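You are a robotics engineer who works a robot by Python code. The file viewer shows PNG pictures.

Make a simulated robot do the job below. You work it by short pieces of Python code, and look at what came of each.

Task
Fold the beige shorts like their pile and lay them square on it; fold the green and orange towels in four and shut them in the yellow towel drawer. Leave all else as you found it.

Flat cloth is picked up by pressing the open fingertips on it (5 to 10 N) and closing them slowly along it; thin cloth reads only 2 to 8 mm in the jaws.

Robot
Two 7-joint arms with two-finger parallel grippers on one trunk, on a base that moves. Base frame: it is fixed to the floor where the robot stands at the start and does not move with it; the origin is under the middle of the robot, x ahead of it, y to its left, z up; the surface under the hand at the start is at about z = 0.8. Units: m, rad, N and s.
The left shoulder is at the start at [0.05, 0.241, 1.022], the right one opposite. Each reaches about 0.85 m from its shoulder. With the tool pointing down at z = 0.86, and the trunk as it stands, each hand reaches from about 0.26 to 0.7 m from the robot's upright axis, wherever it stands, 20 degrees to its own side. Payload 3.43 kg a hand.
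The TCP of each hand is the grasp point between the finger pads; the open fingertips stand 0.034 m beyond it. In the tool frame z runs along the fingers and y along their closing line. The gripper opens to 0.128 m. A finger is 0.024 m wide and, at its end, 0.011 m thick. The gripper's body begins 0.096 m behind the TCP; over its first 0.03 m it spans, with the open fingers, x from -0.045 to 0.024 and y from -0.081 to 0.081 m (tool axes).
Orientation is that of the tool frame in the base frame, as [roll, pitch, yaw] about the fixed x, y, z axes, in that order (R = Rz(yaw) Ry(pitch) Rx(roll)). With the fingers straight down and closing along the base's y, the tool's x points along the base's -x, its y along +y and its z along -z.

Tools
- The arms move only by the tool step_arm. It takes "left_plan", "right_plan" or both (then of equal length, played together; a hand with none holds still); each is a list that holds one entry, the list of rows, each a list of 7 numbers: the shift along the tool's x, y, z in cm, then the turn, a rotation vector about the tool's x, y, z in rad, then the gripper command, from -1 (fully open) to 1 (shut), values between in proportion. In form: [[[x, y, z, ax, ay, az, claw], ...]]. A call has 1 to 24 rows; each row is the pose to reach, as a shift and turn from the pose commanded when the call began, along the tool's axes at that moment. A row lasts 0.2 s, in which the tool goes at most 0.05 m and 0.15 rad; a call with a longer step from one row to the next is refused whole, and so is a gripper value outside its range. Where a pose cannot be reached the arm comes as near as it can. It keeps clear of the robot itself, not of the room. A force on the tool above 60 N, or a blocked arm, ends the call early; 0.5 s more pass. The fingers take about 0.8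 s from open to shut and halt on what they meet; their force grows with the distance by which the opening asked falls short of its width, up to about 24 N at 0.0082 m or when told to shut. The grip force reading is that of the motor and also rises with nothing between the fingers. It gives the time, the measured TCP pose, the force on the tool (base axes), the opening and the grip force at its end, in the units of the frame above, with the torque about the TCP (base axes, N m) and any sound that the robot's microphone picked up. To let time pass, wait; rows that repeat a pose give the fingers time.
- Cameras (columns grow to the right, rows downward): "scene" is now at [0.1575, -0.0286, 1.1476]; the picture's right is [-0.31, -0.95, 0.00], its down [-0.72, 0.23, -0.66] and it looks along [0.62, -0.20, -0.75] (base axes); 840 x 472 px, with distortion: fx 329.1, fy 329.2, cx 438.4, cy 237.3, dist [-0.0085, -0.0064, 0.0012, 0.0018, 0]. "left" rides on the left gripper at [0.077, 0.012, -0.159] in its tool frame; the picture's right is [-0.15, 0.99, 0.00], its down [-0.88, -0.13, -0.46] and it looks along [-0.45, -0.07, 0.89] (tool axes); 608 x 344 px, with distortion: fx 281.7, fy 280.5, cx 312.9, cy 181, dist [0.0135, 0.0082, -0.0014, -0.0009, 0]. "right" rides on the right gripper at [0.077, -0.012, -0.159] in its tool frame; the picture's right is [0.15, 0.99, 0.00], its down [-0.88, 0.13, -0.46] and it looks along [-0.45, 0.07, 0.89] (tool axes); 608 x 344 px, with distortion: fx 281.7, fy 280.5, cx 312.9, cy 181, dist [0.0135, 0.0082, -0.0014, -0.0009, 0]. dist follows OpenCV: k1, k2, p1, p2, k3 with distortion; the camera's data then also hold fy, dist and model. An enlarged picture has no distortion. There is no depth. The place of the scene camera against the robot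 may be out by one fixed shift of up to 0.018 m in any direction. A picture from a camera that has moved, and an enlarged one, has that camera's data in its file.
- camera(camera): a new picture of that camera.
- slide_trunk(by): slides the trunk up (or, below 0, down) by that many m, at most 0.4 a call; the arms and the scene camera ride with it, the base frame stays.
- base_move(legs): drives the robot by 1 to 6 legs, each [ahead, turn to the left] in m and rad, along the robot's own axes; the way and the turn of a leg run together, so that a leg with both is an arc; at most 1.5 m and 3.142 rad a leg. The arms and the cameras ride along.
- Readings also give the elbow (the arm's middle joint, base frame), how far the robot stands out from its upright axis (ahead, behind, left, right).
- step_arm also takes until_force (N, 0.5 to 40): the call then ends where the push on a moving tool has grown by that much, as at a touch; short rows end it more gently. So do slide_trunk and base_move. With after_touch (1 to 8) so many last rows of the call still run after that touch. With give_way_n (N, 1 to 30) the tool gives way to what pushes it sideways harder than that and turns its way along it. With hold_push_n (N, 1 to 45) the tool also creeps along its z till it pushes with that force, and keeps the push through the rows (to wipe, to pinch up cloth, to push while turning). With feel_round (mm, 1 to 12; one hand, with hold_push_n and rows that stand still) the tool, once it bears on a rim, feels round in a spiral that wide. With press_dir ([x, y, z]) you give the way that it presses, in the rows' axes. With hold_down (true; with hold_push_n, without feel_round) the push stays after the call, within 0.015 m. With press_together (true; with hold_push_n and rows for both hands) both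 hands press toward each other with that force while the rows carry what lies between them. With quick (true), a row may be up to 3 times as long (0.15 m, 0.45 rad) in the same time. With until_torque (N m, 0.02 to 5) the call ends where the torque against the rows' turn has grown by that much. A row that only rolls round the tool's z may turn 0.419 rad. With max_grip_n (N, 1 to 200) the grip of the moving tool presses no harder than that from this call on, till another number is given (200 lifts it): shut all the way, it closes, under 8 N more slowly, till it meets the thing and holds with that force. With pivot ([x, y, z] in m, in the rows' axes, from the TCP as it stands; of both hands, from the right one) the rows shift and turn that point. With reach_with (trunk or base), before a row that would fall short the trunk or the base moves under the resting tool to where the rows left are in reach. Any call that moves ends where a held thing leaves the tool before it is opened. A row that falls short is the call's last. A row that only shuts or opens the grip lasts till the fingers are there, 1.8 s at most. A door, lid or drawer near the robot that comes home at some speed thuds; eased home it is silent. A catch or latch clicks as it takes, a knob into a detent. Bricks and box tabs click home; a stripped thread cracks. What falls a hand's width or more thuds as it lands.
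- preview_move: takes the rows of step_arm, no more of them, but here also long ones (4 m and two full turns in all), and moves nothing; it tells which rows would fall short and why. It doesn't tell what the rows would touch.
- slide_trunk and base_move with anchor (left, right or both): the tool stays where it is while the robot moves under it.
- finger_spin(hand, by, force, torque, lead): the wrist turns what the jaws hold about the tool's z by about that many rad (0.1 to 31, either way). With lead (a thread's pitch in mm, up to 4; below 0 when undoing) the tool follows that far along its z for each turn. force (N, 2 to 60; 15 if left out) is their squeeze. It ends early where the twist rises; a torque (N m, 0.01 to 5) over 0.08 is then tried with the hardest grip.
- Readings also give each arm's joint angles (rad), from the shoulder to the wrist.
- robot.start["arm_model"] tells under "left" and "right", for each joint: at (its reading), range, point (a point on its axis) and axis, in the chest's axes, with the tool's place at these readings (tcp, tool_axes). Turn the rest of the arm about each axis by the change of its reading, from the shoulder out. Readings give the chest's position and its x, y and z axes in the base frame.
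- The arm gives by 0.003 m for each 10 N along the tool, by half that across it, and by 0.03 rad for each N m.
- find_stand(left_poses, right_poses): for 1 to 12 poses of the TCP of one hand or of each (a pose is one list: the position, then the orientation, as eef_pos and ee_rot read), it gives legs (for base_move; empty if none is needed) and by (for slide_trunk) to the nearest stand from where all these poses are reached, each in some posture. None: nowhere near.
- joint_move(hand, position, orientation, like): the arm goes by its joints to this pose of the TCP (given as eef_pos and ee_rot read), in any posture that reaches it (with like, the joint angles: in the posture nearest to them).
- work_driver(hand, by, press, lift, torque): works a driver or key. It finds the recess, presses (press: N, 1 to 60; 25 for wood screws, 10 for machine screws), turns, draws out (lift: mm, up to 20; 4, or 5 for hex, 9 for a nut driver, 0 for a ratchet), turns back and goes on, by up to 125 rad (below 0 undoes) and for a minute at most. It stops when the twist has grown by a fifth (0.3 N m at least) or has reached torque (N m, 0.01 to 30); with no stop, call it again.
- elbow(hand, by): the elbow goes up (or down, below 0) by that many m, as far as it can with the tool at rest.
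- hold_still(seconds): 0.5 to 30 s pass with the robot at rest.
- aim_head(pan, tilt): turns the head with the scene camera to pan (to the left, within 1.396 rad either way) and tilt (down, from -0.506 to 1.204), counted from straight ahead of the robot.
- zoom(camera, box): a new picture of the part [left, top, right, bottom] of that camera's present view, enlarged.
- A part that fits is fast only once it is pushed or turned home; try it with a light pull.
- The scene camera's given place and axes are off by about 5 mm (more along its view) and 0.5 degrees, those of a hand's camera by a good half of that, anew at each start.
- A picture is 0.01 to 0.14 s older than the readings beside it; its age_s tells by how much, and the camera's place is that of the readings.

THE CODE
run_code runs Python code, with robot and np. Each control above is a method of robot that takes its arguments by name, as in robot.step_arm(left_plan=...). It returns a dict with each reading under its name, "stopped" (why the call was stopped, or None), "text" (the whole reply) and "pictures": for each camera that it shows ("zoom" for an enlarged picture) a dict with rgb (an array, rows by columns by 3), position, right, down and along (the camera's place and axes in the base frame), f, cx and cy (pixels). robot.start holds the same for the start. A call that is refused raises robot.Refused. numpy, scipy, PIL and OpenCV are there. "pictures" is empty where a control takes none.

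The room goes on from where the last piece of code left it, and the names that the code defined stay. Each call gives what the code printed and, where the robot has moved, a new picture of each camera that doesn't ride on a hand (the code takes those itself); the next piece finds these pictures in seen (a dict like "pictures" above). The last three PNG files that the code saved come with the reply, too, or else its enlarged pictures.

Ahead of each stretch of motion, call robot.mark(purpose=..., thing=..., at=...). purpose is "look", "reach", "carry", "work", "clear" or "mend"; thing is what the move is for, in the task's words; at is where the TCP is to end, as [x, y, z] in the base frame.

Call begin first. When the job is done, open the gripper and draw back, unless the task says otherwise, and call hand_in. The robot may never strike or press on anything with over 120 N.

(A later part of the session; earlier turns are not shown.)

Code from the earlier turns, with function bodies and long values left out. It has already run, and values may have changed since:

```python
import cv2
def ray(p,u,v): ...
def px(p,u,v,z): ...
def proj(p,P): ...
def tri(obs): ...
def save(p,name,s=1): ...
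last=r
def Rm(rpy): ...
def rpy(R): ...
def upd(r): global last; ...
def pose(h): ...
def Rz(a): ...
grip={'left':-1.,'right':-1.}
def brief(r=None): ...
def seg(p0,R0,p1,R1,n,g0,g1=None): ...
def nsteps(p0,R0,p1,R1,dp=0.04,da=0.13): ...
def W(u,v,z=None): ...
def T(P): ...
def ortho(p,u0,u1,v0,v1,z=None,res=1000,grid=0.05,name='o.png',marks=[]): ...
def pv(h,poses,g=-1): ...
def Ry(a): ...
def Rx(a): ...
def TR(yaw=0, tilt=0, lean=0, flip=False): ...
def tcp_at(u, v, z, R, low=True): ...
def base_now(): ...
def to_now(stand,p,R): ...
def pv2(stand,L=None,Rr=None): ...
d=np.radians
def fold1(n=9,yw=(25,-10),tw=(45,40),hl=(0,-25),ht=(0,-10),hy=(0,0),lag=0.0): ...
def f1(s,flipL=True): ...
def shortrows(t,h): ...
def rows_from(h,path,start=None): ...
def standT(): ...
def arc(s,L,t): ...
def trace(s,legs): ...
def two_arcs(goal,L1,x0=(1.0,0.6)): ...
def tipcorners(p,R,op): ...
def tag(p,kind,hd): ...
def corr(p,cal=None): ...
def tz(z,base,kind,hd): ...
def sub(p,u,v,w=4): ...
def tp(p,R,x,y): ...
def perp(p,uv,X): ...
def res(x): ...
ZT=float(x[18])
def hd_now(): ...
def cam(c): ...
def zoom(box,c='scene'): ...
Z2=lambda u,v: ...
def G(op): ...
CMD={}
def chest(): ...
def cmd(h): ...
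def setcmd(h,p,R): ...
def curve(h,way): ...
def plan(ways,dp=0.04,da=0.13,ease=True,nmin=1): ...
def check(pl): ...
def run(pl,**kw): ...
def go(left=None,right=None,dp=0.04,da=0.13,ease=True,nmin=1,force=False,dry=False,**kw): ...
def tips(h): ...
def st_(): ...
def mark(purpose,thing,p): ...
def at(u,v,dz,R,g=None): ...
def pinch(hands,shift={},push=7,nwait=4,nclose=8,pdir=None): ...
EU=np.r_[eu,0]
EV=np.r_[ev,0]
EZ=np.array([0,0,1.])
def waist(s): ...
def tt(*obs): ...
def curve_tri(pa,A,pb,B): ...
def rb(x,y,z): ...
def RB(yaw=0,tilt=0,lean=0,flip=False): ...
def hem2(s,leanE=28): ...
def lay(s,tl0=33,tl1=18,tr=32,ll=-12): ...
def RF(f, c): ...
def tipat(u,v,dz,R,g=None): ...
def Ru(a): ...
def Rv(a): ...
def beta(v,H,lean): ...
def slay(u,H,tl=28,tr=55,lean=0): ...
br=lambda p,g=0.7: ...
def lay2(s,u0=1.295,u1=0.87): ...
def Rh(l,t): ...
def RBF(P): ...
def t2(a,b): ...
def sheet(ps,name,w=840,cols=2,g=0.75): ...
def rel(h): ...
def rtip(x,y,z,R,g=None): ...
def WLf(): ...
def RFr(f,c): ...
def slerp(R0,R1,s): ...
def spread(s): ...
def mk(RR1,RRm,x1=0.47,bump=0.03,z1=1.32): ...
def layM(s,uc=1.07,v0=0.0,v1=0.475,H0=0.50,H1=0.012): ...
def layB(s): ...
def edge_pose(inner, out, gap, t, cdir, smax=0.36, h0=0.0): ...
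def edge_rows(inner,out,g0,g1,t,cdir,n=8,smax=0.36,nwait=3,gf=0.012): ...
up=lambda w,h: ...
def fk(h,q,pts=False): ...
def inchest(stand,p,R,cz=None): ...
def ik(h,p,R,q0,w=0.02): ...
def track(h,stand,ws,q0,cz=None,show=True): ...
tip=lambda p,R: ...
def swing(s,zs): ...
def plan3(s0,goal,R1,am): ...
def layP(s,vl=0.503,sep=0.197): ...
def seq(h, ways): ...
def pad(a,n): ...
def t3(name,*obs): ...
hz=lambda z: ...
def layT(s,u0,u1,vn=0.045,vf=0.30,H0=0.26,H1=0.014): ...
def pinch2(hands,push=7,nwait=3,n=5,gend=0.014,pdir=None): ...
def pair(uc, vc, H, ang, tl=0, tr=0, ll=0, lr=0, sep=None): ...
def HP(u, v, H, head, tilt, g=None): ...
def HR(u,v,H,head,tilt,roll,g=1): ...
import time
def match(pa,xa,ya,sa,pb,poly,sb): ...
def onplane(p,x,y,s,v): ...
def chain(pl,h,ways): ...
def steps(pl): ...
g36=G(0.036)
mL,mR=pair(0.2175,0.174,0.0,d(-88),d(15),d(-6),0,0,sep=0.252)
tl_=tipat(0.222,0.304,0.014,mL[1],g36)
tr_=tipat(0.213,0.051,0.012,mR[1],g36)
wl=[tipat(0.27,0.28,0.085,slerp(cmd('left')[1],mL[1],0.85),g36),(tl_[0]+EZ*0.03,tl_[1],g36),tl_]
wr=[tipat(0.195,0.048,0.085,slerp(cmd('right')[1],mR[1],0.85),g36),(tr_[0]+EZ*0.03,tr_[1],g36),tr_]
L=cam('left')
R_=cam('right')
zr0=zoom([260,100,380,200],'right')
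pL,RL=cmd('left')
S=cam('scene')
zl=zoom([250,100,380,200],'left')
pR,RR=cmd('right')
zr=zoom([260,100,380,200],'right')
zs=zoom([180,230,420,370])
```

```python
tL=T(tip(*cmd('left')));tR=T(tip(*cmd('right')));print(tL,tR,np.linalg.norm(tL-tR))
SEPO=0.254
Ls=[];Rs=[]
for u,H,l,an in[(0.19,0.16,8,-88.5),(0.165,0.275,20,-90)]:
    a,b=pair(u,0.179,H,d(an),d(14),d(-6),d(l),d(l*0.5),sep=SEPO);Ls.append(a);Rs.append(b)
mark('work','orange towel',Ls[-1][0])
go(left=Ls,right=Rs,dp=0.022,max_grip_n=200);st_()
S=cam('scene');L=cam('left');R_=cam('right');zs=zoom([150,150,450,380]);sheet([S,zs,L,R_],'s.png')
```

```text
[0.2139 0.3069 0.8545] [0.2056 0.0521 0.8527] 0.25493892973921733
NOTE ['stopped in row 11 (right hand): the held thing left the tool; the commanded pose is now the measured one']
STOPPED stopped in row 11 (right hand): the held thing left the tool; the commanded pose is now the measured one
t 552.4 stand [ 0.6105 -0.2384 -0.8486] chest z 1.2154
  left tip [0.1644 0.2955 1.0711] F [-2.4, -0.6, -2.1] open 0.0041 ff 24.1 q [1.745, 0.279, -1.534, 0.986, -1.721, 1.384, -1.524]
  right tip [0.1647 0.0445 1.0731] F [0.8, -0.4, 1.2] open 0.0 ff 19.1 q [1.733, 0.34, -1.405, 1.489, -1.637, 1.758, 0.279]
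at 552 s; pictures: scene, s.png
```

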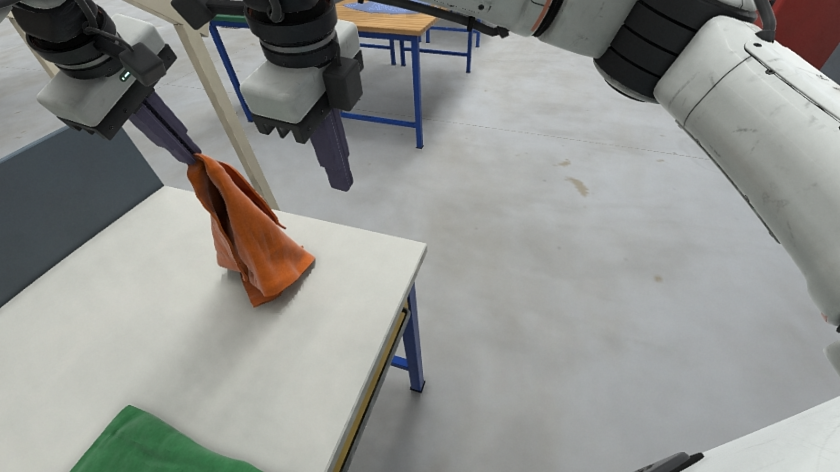

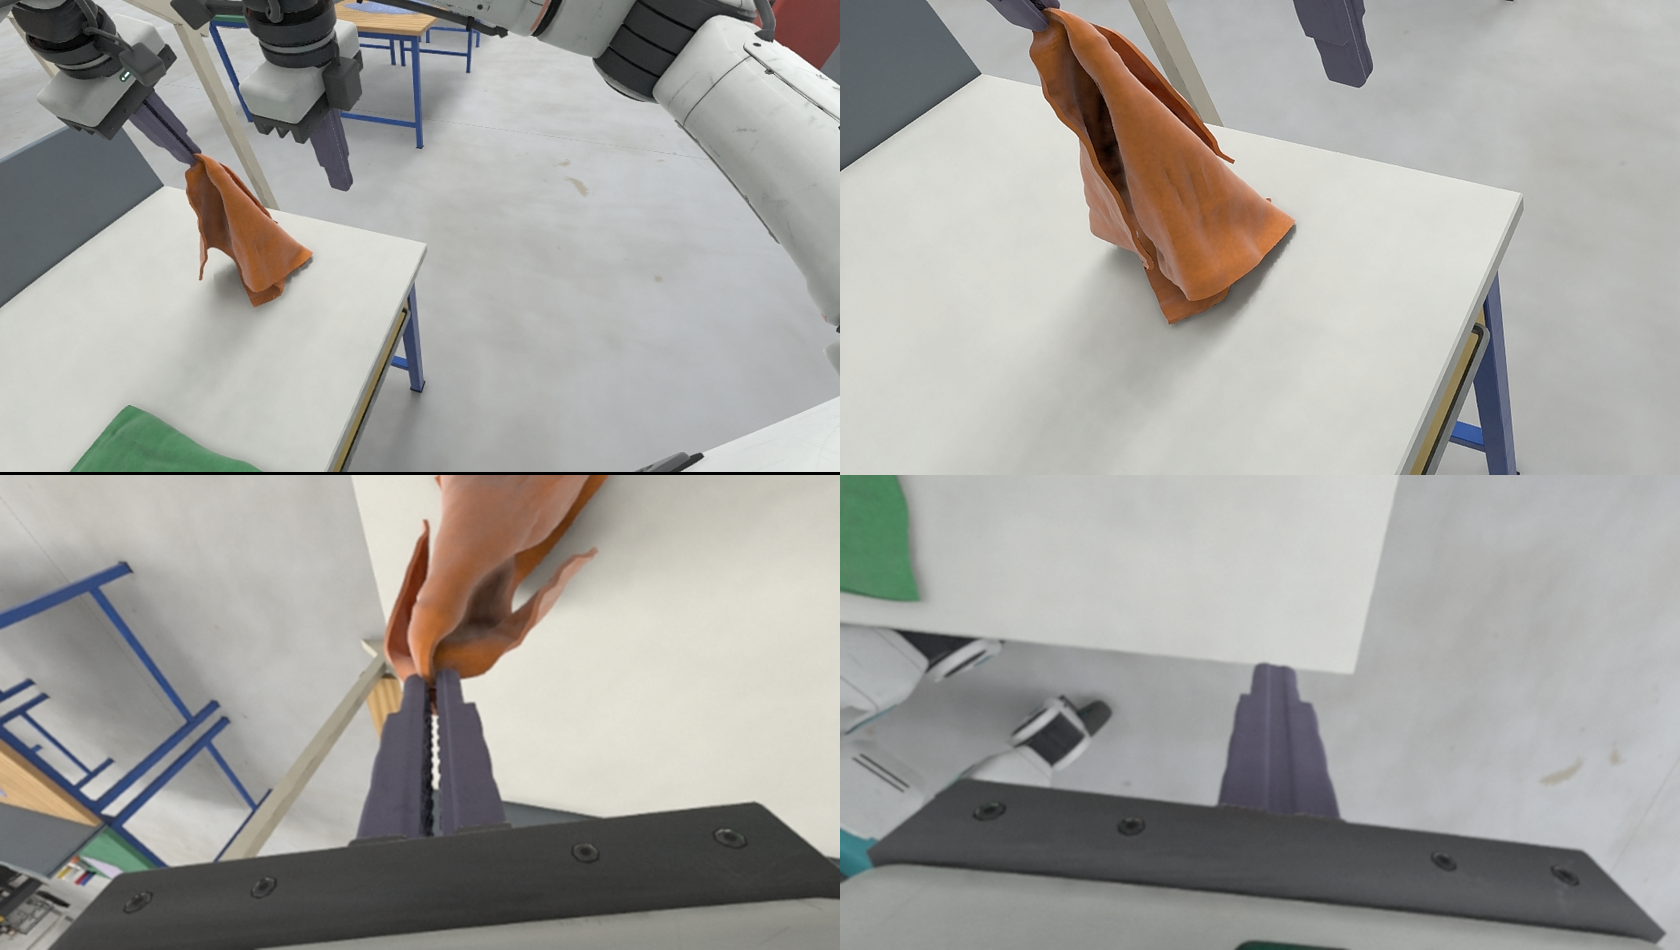

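```python
grip['right']=1.0;CMD.clear()
time.sleep(2)
Sz=cam('scene');Lz=cam('left');z1=zoom([170,140,340,320]);z2=zoom([255,215,335,290]);z3=zoom([220,0,480,170],'left')
sheet([z1,z2,z3,Sz],'s.png',w=900,g=0.65);s1=900/z1['rgb'].shape[1];s2=900/z2['rgb'].shape[1];s3=900/z3['rgb'].shape[1]
```

```text
at 556 s; pictures: s.png
```

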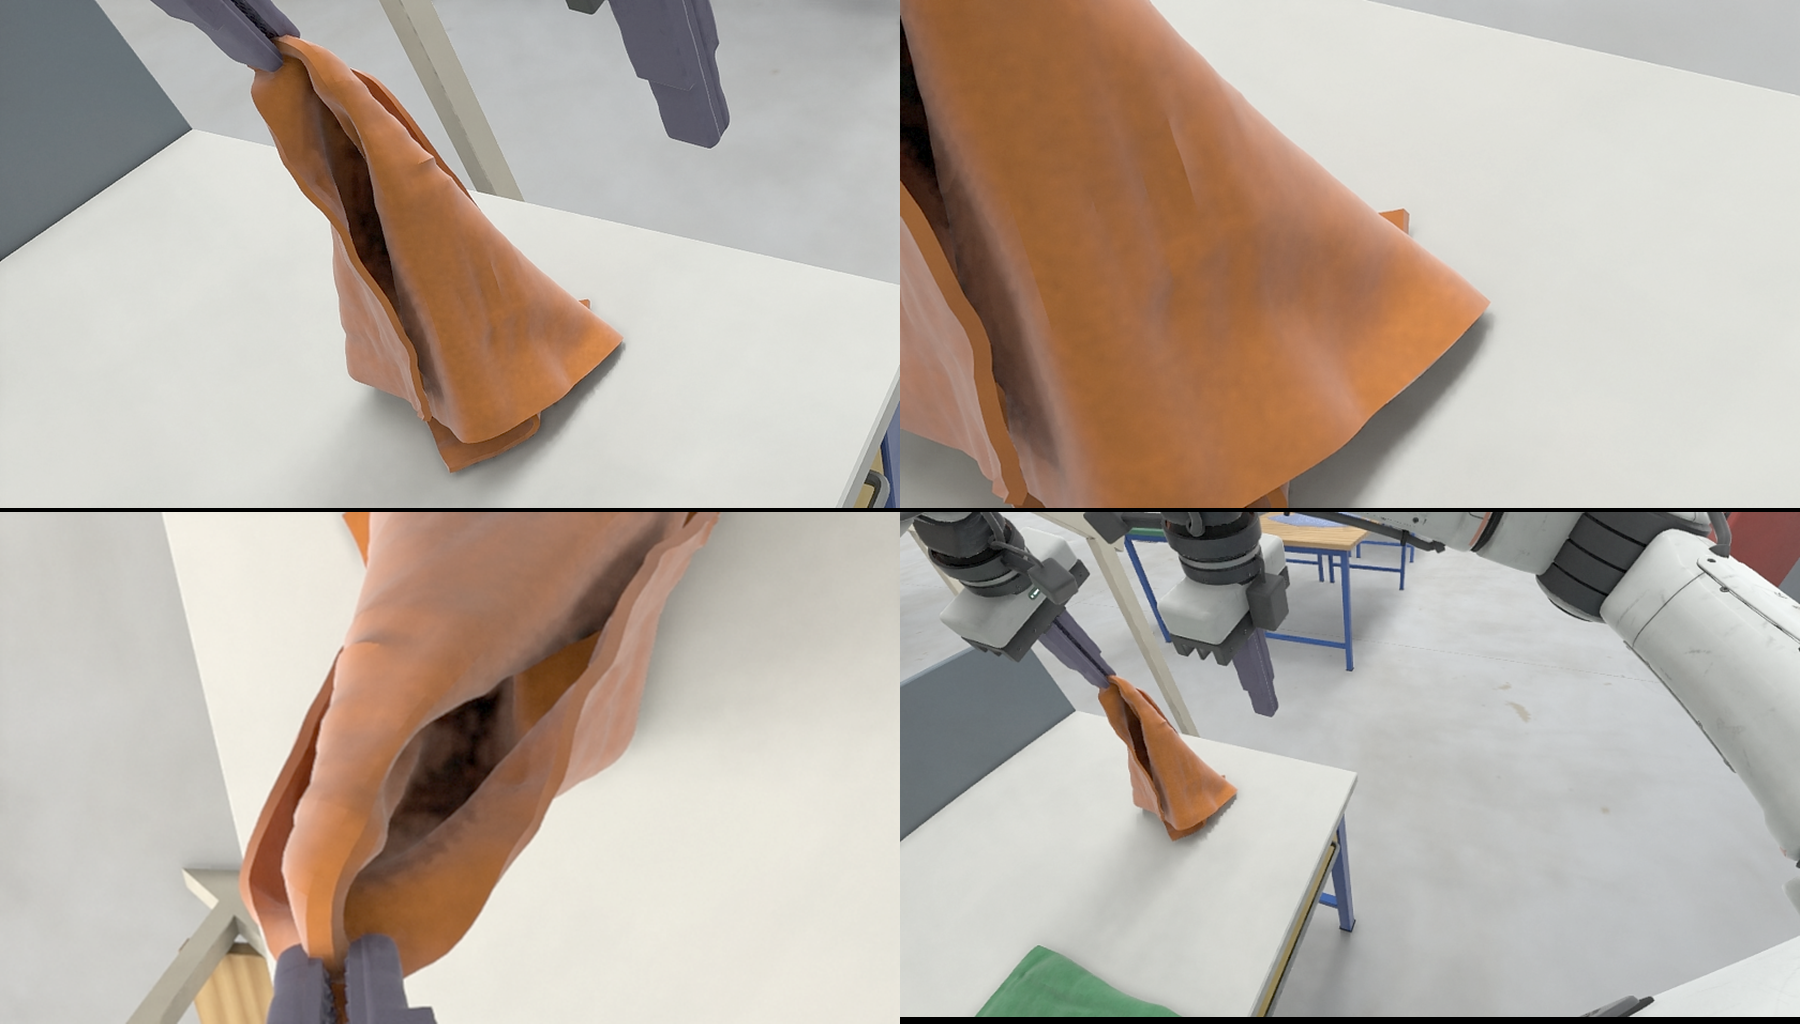

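```python
Gp=tip(*pose('left'));print(T(Gp)-[0,0,ZT])
for nm,(x,y) in {'apex':(622,340),'mid':(572,390),'m2':(530,418),'m3':(495,436),'bend':(465,441),'corner':(450,472),'under':(540,420),'corner2':(590,302),'crease':(495,290)}.items():
    out=[]
    for H in(0.003,0.015,0.03,0.045,0.06):
        X=px(z1,x/s1,y/s1,ZT+H);out.append((*np.round(T(X)[:2],3),round(np.linalg.norm(X-Gp),3)))
    print(nm,[tuple(float(a) for a in o) for o in out])
save(br(Lz),'a.png',2)
ortho(z1,0.0,0.35,0.12,0.42,z=ZT+0.005,res=2500,grid=0.05,name='o.png');
```

```text
[0.1654 0.3072 0.2746]
apex [(0.124, 0.216, 0.29), (0.132, 0.207, 0.28), (0.142, 0.196, 0.27), (0.152, 0.186, 0.26), (0.161, 0.175, 0.252)]
mid [(0.176, 0.225, 0.284), (0.183, 0.216, 0.276), (0.191, 0.205, 0.266), (0.199, 0.194, 0.258), (0.208, 0.183, 0.251)]
m2 [(0.206, 0.24, 0.283), (0.212, 0.23, 0.275), (0.219, 0.219, 0.266), (0.227, 0.208, 0.258), (0.234, 0.196, 0.251)]
m3 [(0.226, 0.254, 0.283), (0.231, 0.244, 0.275), (0.238, 0.233, 0.266), (0.245, 0.221, 0.258), (0.252, 0.209, 0.252)]
bend [(0.235, 0.271, 0.283), (0.241, 0.261, 0.274), (0.247, 0.249, 0.264), (0.254, 0.237, 0.256), (0.261, 0.224, 0.249)]
corner [(0.259, 0.265, 0.29), (0.264, 0.255, 0.282), (0.27, 0.243, 0.274), (0.276, 0.231, 0.266), (0.282, 0.219, 0.26)]
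under [(0.205, 0.232, 0.285), (0.211, 0.223, 0.277), (0.219, 0.212, 0.268), (0.226, 0.2, 0.26), (0.234, 0.189, 0.254)]
corner2 [(0.097, 0.261, 0.284), (0.105, 0.251, 0.272), (0.116, 0.239, 0.259), (0.126, 0.227, 0.246), (0.137, 0.215, 0.235)]
crease [(0.107, 0.341, 0.28), (0.115, 0.33, 0.265), (0.126, 0.316, 0.248), (0.136, 0.302, 0.232), (0.146, 0.287, 0.216)]
at 556 s; pictures: a.png, o.png
```

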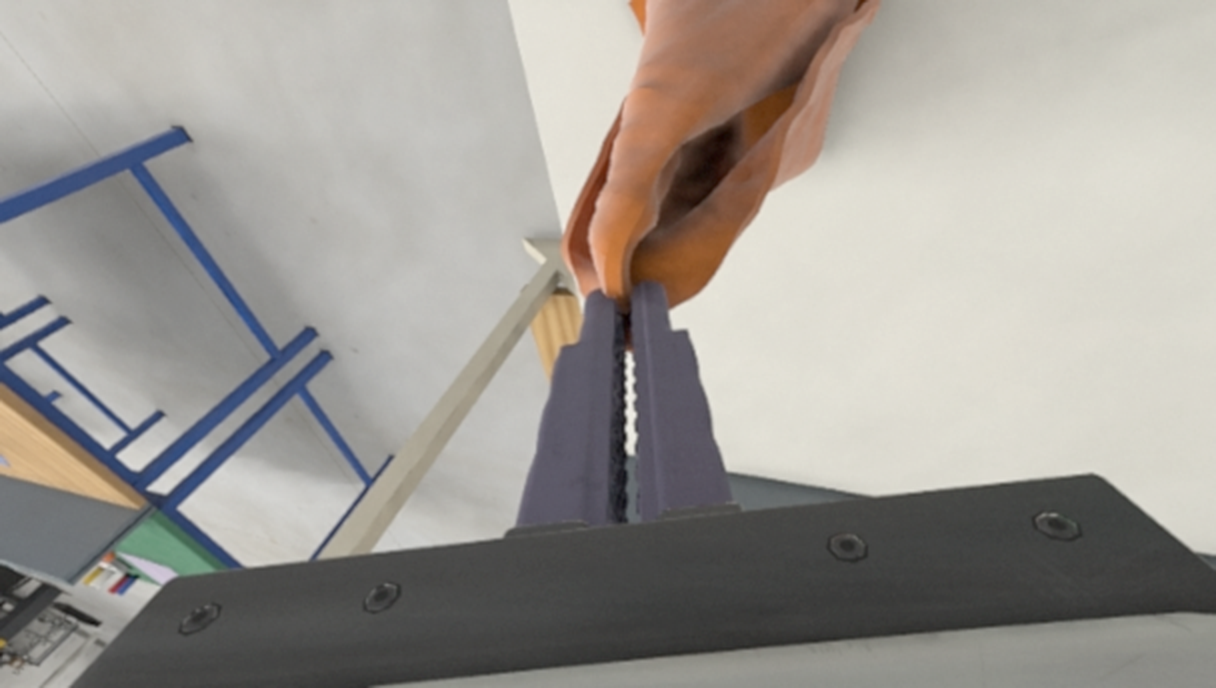

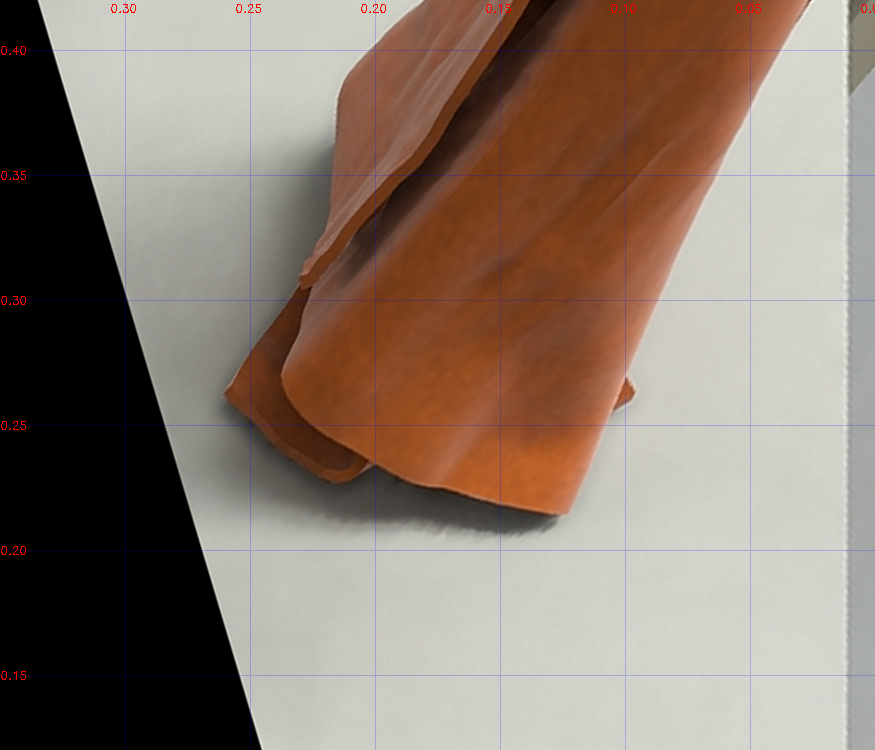

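```python
pL,RL=cmd('left')
wl=[(pL-EZ*0.065+EV*0.005+EU*0.01,RL,1)]
Rr=RF((0.0,np.sin(d(22)),-np.cos(d(22))),(0,1,0))
hr=tipat(0.19,0.11,0.085,Rr,G(0.046))
go(left=wl,right=[hr],dp=0.025,dry=True)
mark('mend','orange towel',hr[0])
go(left=wl,right=[hr],dp=0.025);st_()
Sz=cam('scene');Rz_=cam('right');z1=zoom([170,180,370,340]);z2=zoom([150,0,470,180],'right')
sheet([z1,z2,Sz,Rz_],'s.png',w=900,g=0.7);s1=900/z1['rgb'].shape[1];s2=900/z2['rgb'].shape[1]
```

```text
8 rows: every row is in reach
t 560.3 stand [ 0.6105 -0.2384 -0.8486] chest z 1.2155
  left tip [0.1746 0.3004 1.0066] F [-1.1, -1.2, 1.0] open 0.0041 ff 24.1 q [1.648, 0.347, -1.574, 1.094, -1.78, 1.285, -1.464]
  right tip [0.1901 0.0991 0.88  ] F [0.2, 0.8, 0.3] open 0.0459 ff 0.0 q [1.316, 0.428, -1.475, 1.555, -1.913, 1.185, 0.293]
at 560 s; pictures: scene, s.png
```

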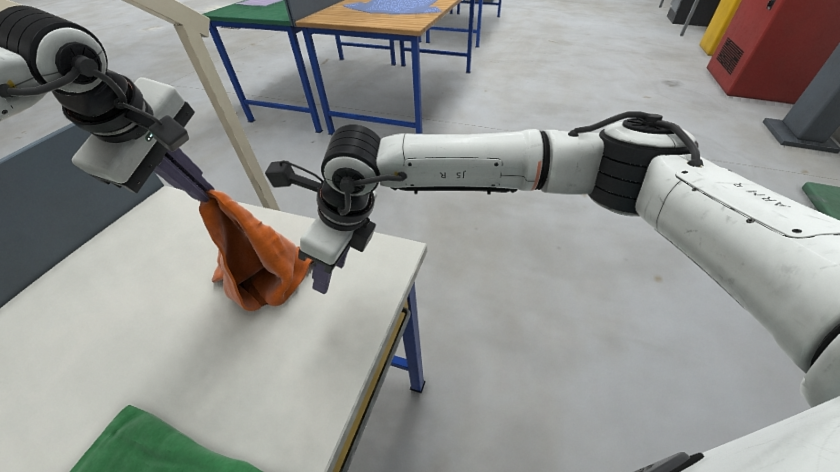

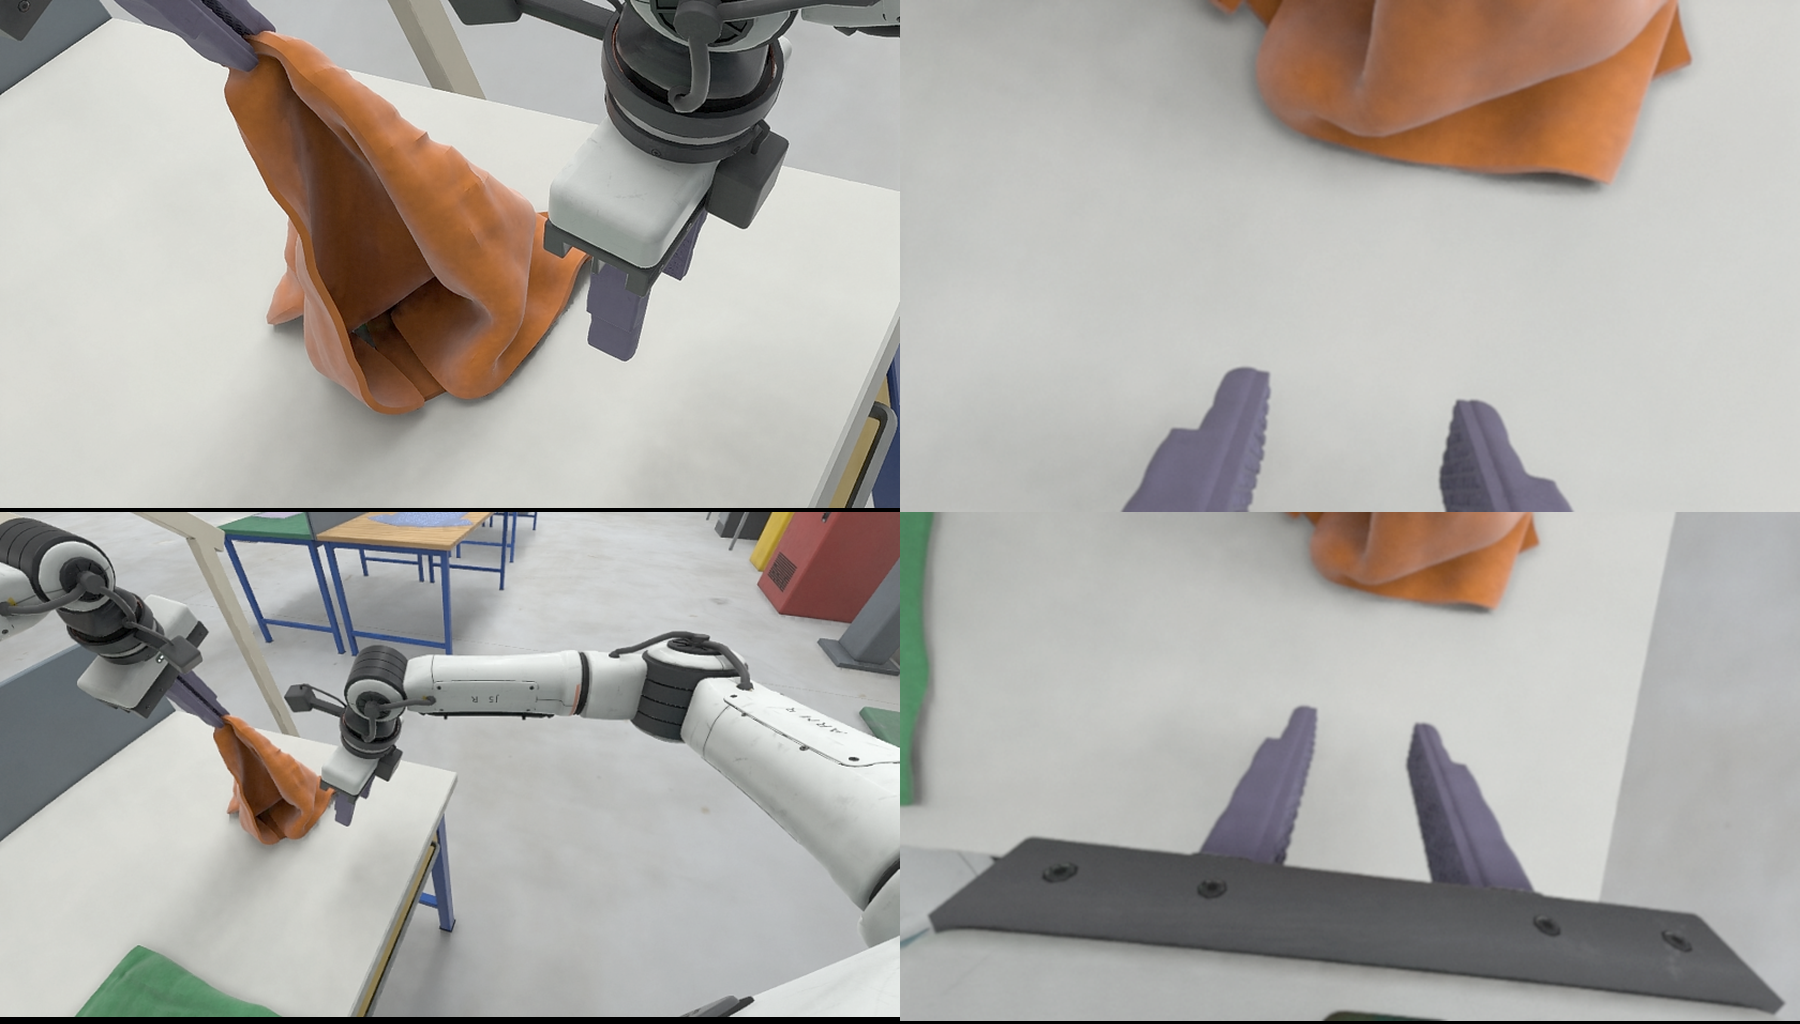

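```python
ortho(z2,0.05,0.30,0.12,0.30,z=ZT+0.006,res=4000,grid=0.02,name='o.png')
t3('bulge',(z1,515,335,s1),(z2,470,132,s2));t3('apex',(z1,590,256,s1),(z2,710,182,s2))
pL,RL=cmd('left')
for du,dv,dz in[(0.01,0.04,0.0),(0.02,0.06,-0.01),(0.03,0.08,-0.02)]:
    print(du,dv,check({'left':[(pL+EU*du+EV*dv+EZ*dz,RL,1)]}));track('left',standT(),[(pL+EU*du+EV*dv+EZ*dz,RL)],last['left_joint angles'])
```

```text
bulge [0.1979 0.2159 0.0119] [0.0071 0.0071]
apex [ 0.1113  0.2196 -0.0071] [0.0103 0.0103]
0.01 0.04 every row is in reach
  l [ 1.64  0.37 -1.56  1.   -1.76  1.27 -1.58] 0.0 elbow [0.35 0.34 0.02] wrist [0.6  0.17 0.04]
0.02 0.06 every row is in reach
  l [ 1.62  0.4  -1.56  0.98 -1.75  1.24 -1.63] 0.0 elbow [0.34 0.34 0.01] wrist [0.6  0.2  0.03]
0.03 0.08 every row is in reach
  l [ 1.6   0.42 -1.56  0.95 -1.75  1.22 -1.69] 0.0 elbow [0.34 0.35 0.01] wrist [0.61 0.22 0.02]
at 561 s; pictures: scene, o.png
```

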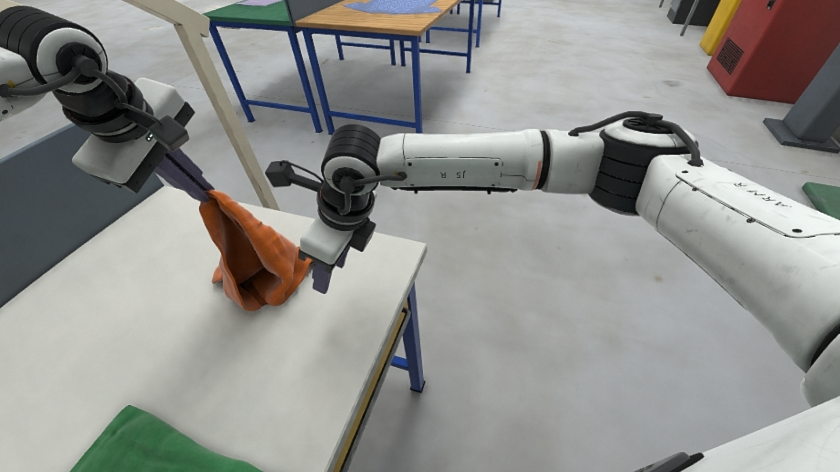

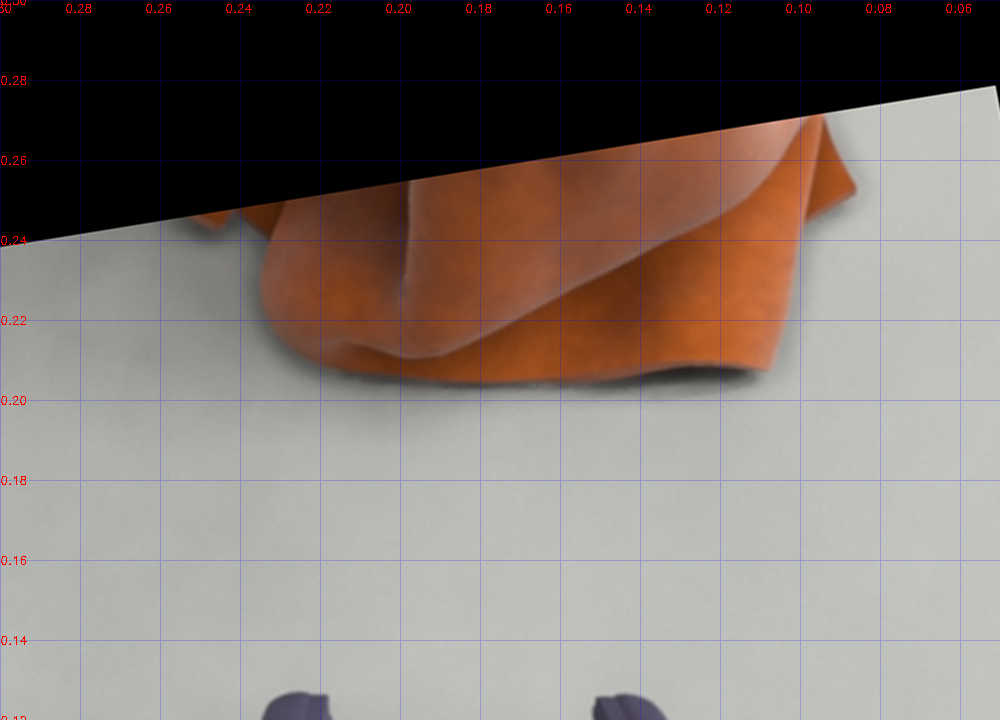

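```python
wl=[(pL+EU*0.012+EV*0.078-EZ*0.025,RL,1)]
Rr=RF((0.0,np.sin(d(12)),-np.cos(d(12))),(0,1,0))
hr=tipat(0.17,0.185,0.07,Rr,G(0.046))
go(left=wl,right=[hr],dp=0.02,dry=True)
mark('mend','orange towel',hr[0])
go(left=wl,right=[hr],dp=0.02);st_()
Sz=cam('scene');Rz_=cam('right');z1=zoom([150,180,370,340]);z2=zoom([150,0,470,180],'right')
sheet([z1,z2,Sz,Rz_],'s.png',w=900,g=0.7);s1=900/z1['rgb'].shape[1];s2=900/z2['rgb'].shape[1]
ortho(z2,0.05,0.30,0.15,0.35,z=ZT+0.006,res=4000,grid=0.02,name='o.png');
```

```text
5 rows: every row is in reach
t 562.5 stand [ 0.6105 -0.2384 -0.8486] chest z 1.2154
  left tip [0.1864 0.3784 0.9809] F [-0.5, -1.2, 0.2] open 0.0041 ff 24.1 q [1.588, 0.346, -1.555, 0.829, -1.738, 1.204, -1.731]
  right tip [0.1705 0.1729 0.8665] F [-0.8, -0.3, 0.2] open 0.0459 ff 0.1 q [1.375, -0.014, -1.475, 0.796, -1.77, 1.297, -0.042]
at 563 s; pictures: scene, s.png, o.png
```

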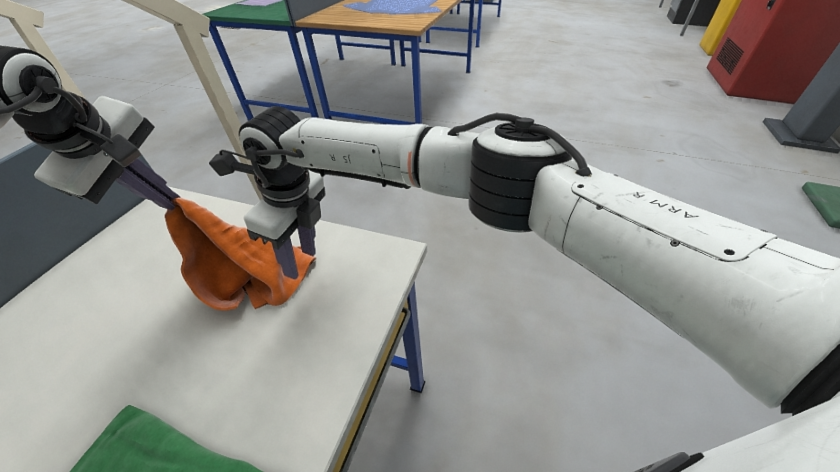

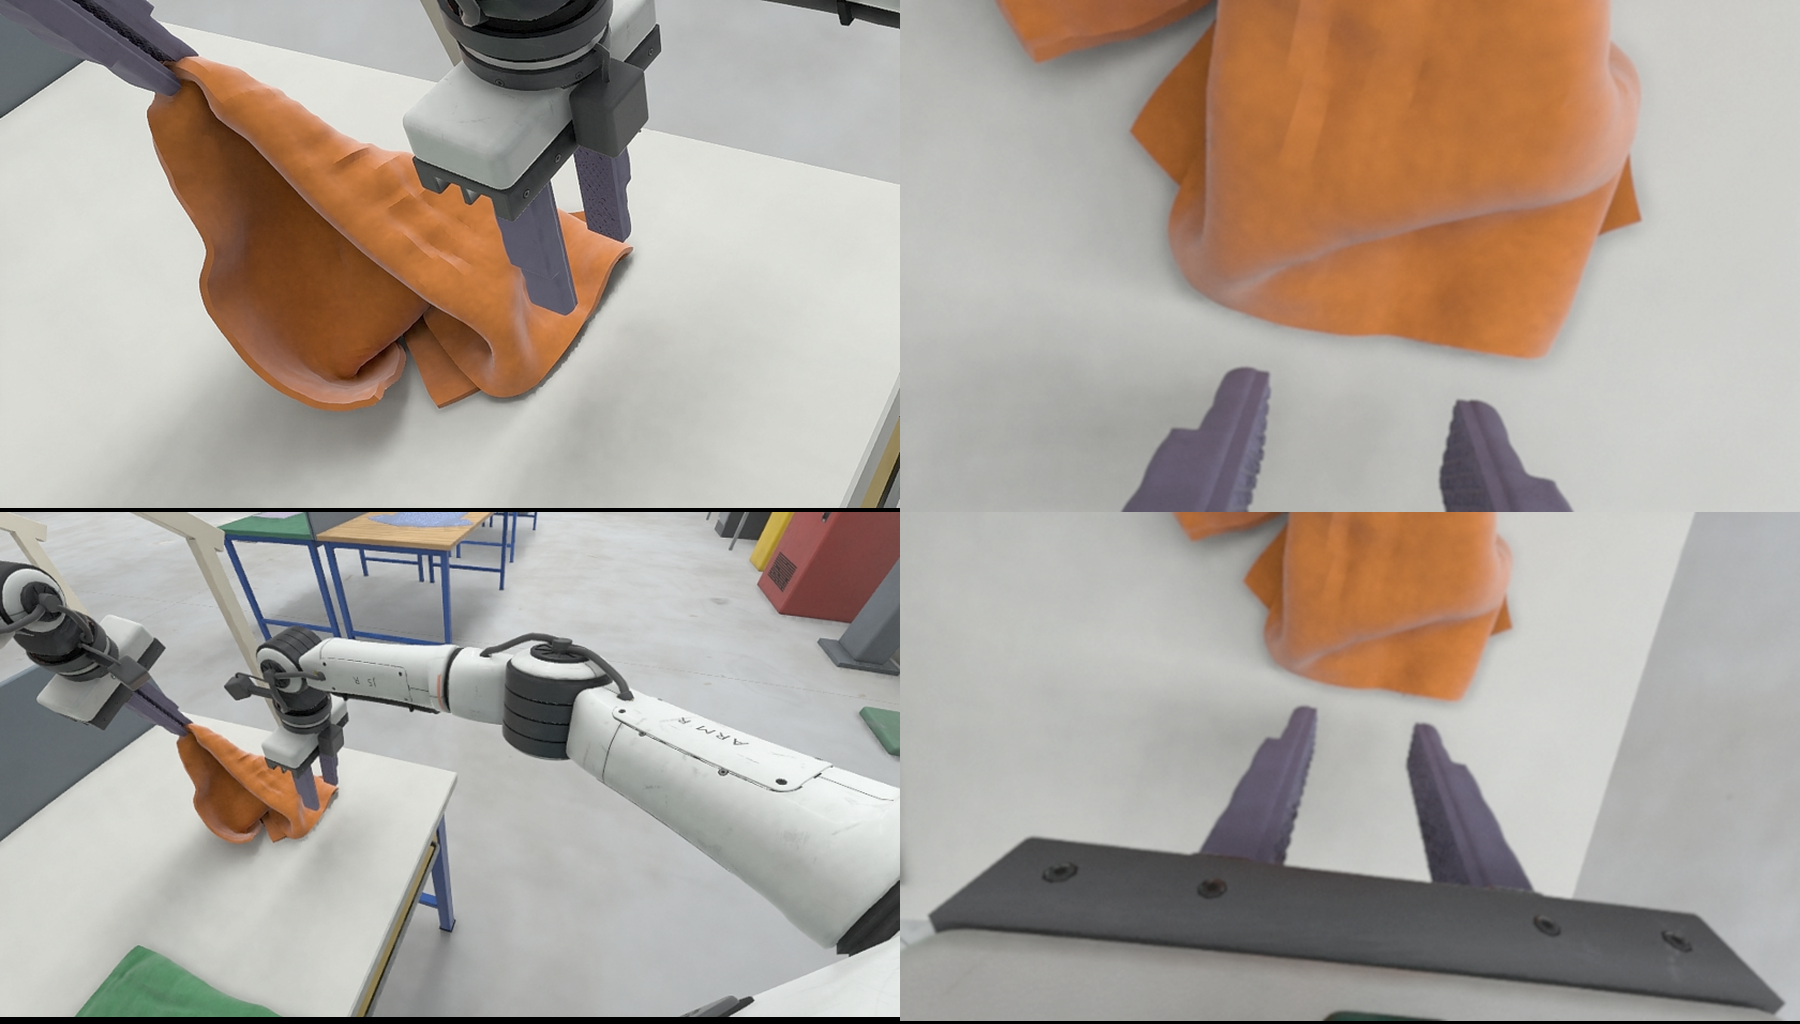

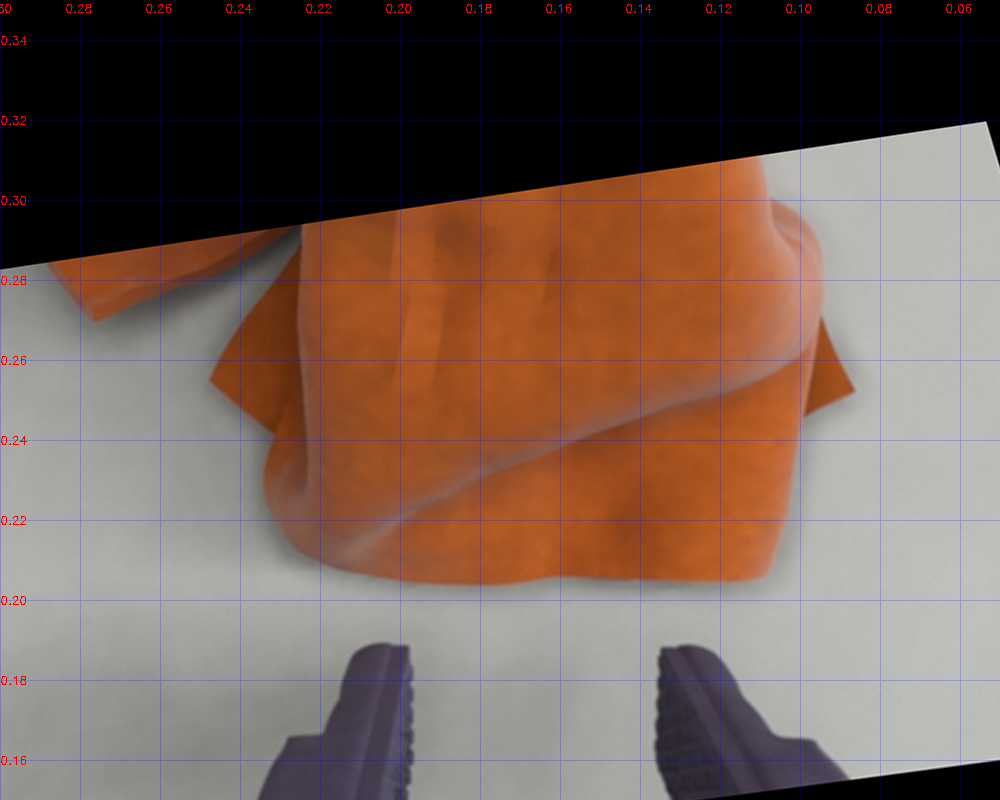

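```python
Lz=cam('left');z3=zoom([200,0,440,160],'left');z4=zoom([170,190,310,290]);z5=zoom([230,0,420,130],'right')
def enh(p):
    a=p['rgb'].astype(np.float32);g_=a.mean(2);hp=g_-cv2.GaussianBlur(g_,(0,0),14);hp=cv2.GaussianBlur(hp,(0,0),1.0)
    return {'rgb':np.clip(a*0.8+hp[...,None]*6,0,255).astype(np.uint8)}
sheet([enh(z3),enh(z4),enh(z5),Lz],'s.png',w=900,g=0.8)
```

```text
at 563 s; pictures: s.png
```

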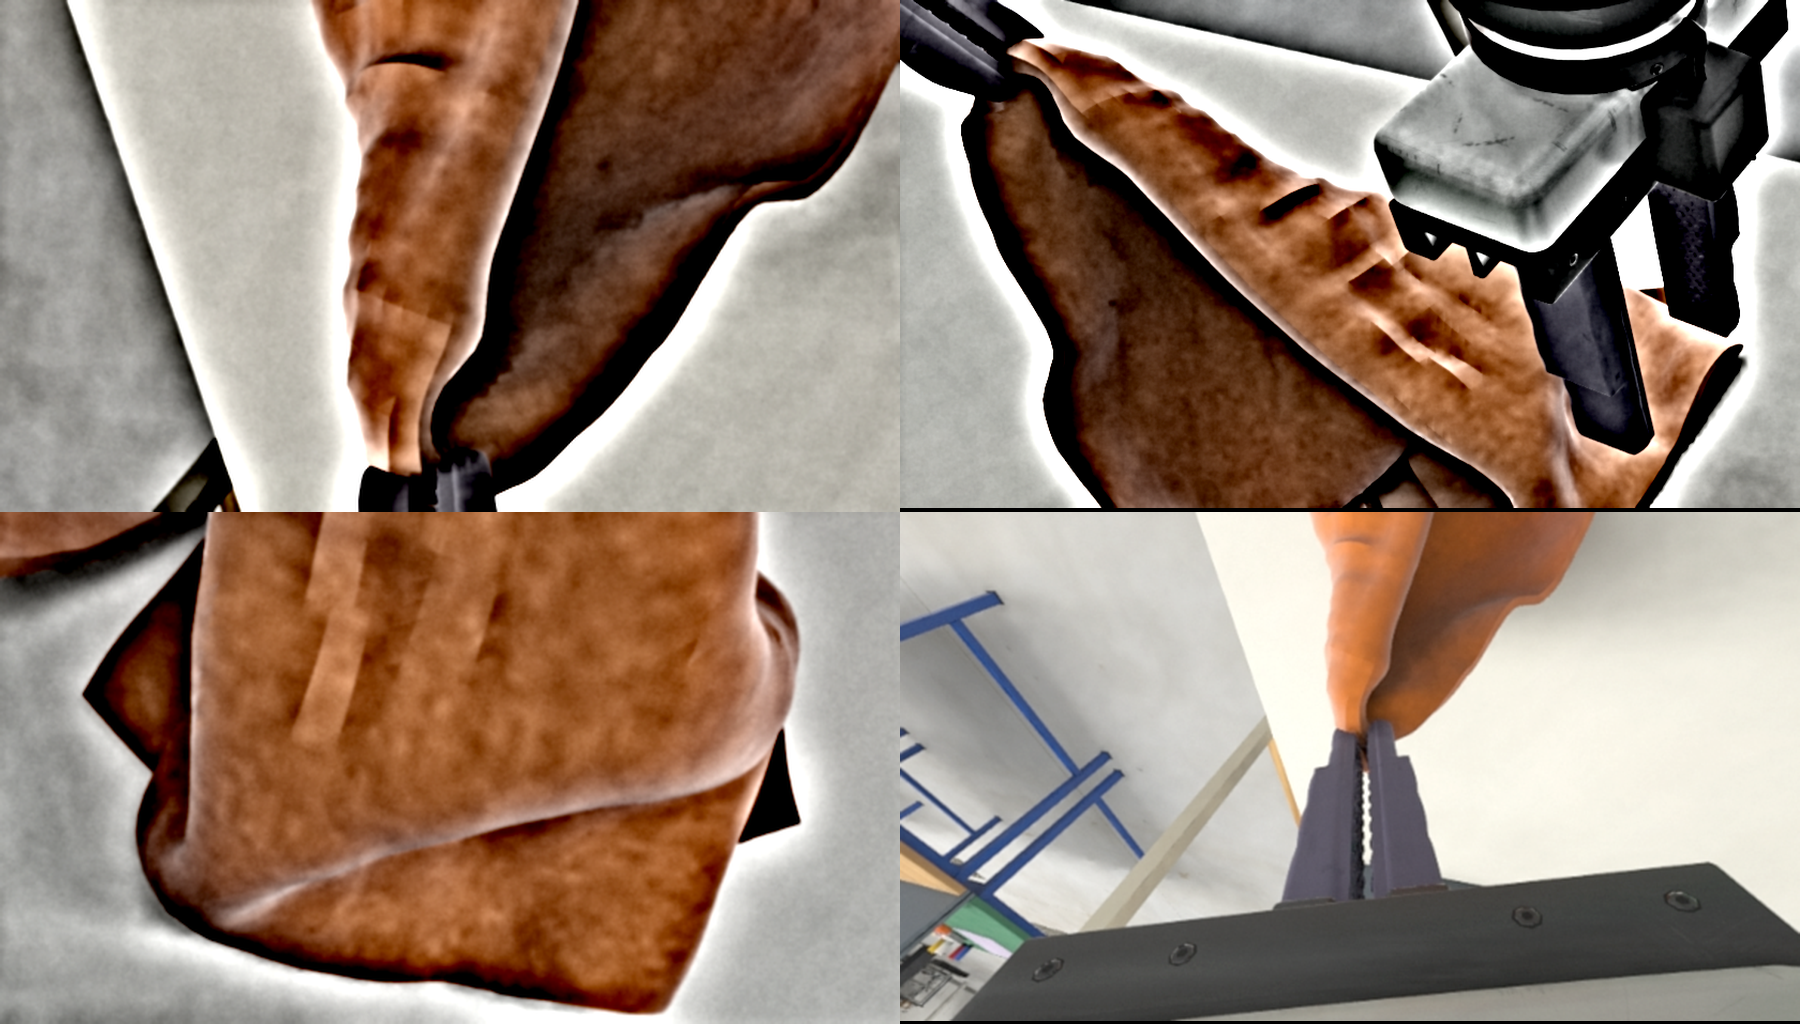

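```python
a,b=pair(0.215,0.44-0.127,0.14,d(-90),d(24),0,d(20),0,sep=0.254)
track('left',standT(),[a],last['left_joint angles'])
Rr=RF((0.0,np.sin(d(20)),-np.cos(d(20))),(0,1,0))
hr=tipat(0.196,0.205,0.05,Rr,G(0.042))
track('right',standT(),[hr,tipat(0.198,0.235,0.008,Rr,0)],last['right_joint angles'])
go(left=[a],right=[hr],dp=0.018,dry=True)
mark('mend','orange towel',hr[0])
go(left=[a],right=[hr],dp=0.018);st_()
Sz=cam('scene');Rz_=cam('right');z1=zoom([140,190,360,350]);z2=zoom([150,0,470,180],'right')
sheet([z1,z2,Sz,Rz_],'s.png',w=900,g=0.7);s1=900/z1['rgb'].shape[1];s2=900/z2['rgb'].shape[1]
ortho(z2,0.05,0.30,0.15,0.35,z=ZT+0.006,res=4000,grid=0.02,name='o.png');
```

```text
l [ 1.52  0.45 -1.64  0.98 -1.95  1.05 -1.56] 0.0 elbow [ 0.34  0.36 -0.02] wrist [ 0.6   0.23 -0.05]
  r [ 1.3   0.06 -1.49  0.99 -1.86  1.13  0.09] 0.0 elbow [ 0.35 -0.24 -0.08] wrist [ 0.54 -0.01 -0.11]
  r [ 1.25 -0.13 -1.48  0.64 -1.84  1.04 -0.07] 0.0 elbow [ 0.34 -0.18 -0.1 ] wrist [ 0.56  0.01 -0.15]
4 rows: every row is in reach
t 564.2 stand [ 0.6105 -0.2384 -0.8486] chest z 1.2155
  left tip [0.2133 0.4291 0.9348] F [-2.8, -0.2, -0.5] open 0.0041 ff 24.0 q [1.524, 0.454, -1.649, 0.972, -1.932, 1.045, -1.571]
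  right tip [0.1961 0.1937 0.8446] F [0.0, 0.5, 0.3] open 0.0428 ff 0.0 q [1.307, 0.049, -1.492, 0.974, -1.854, 1.127, 0.086]
at 564 s; pictures: scene, s.png, o.png
```

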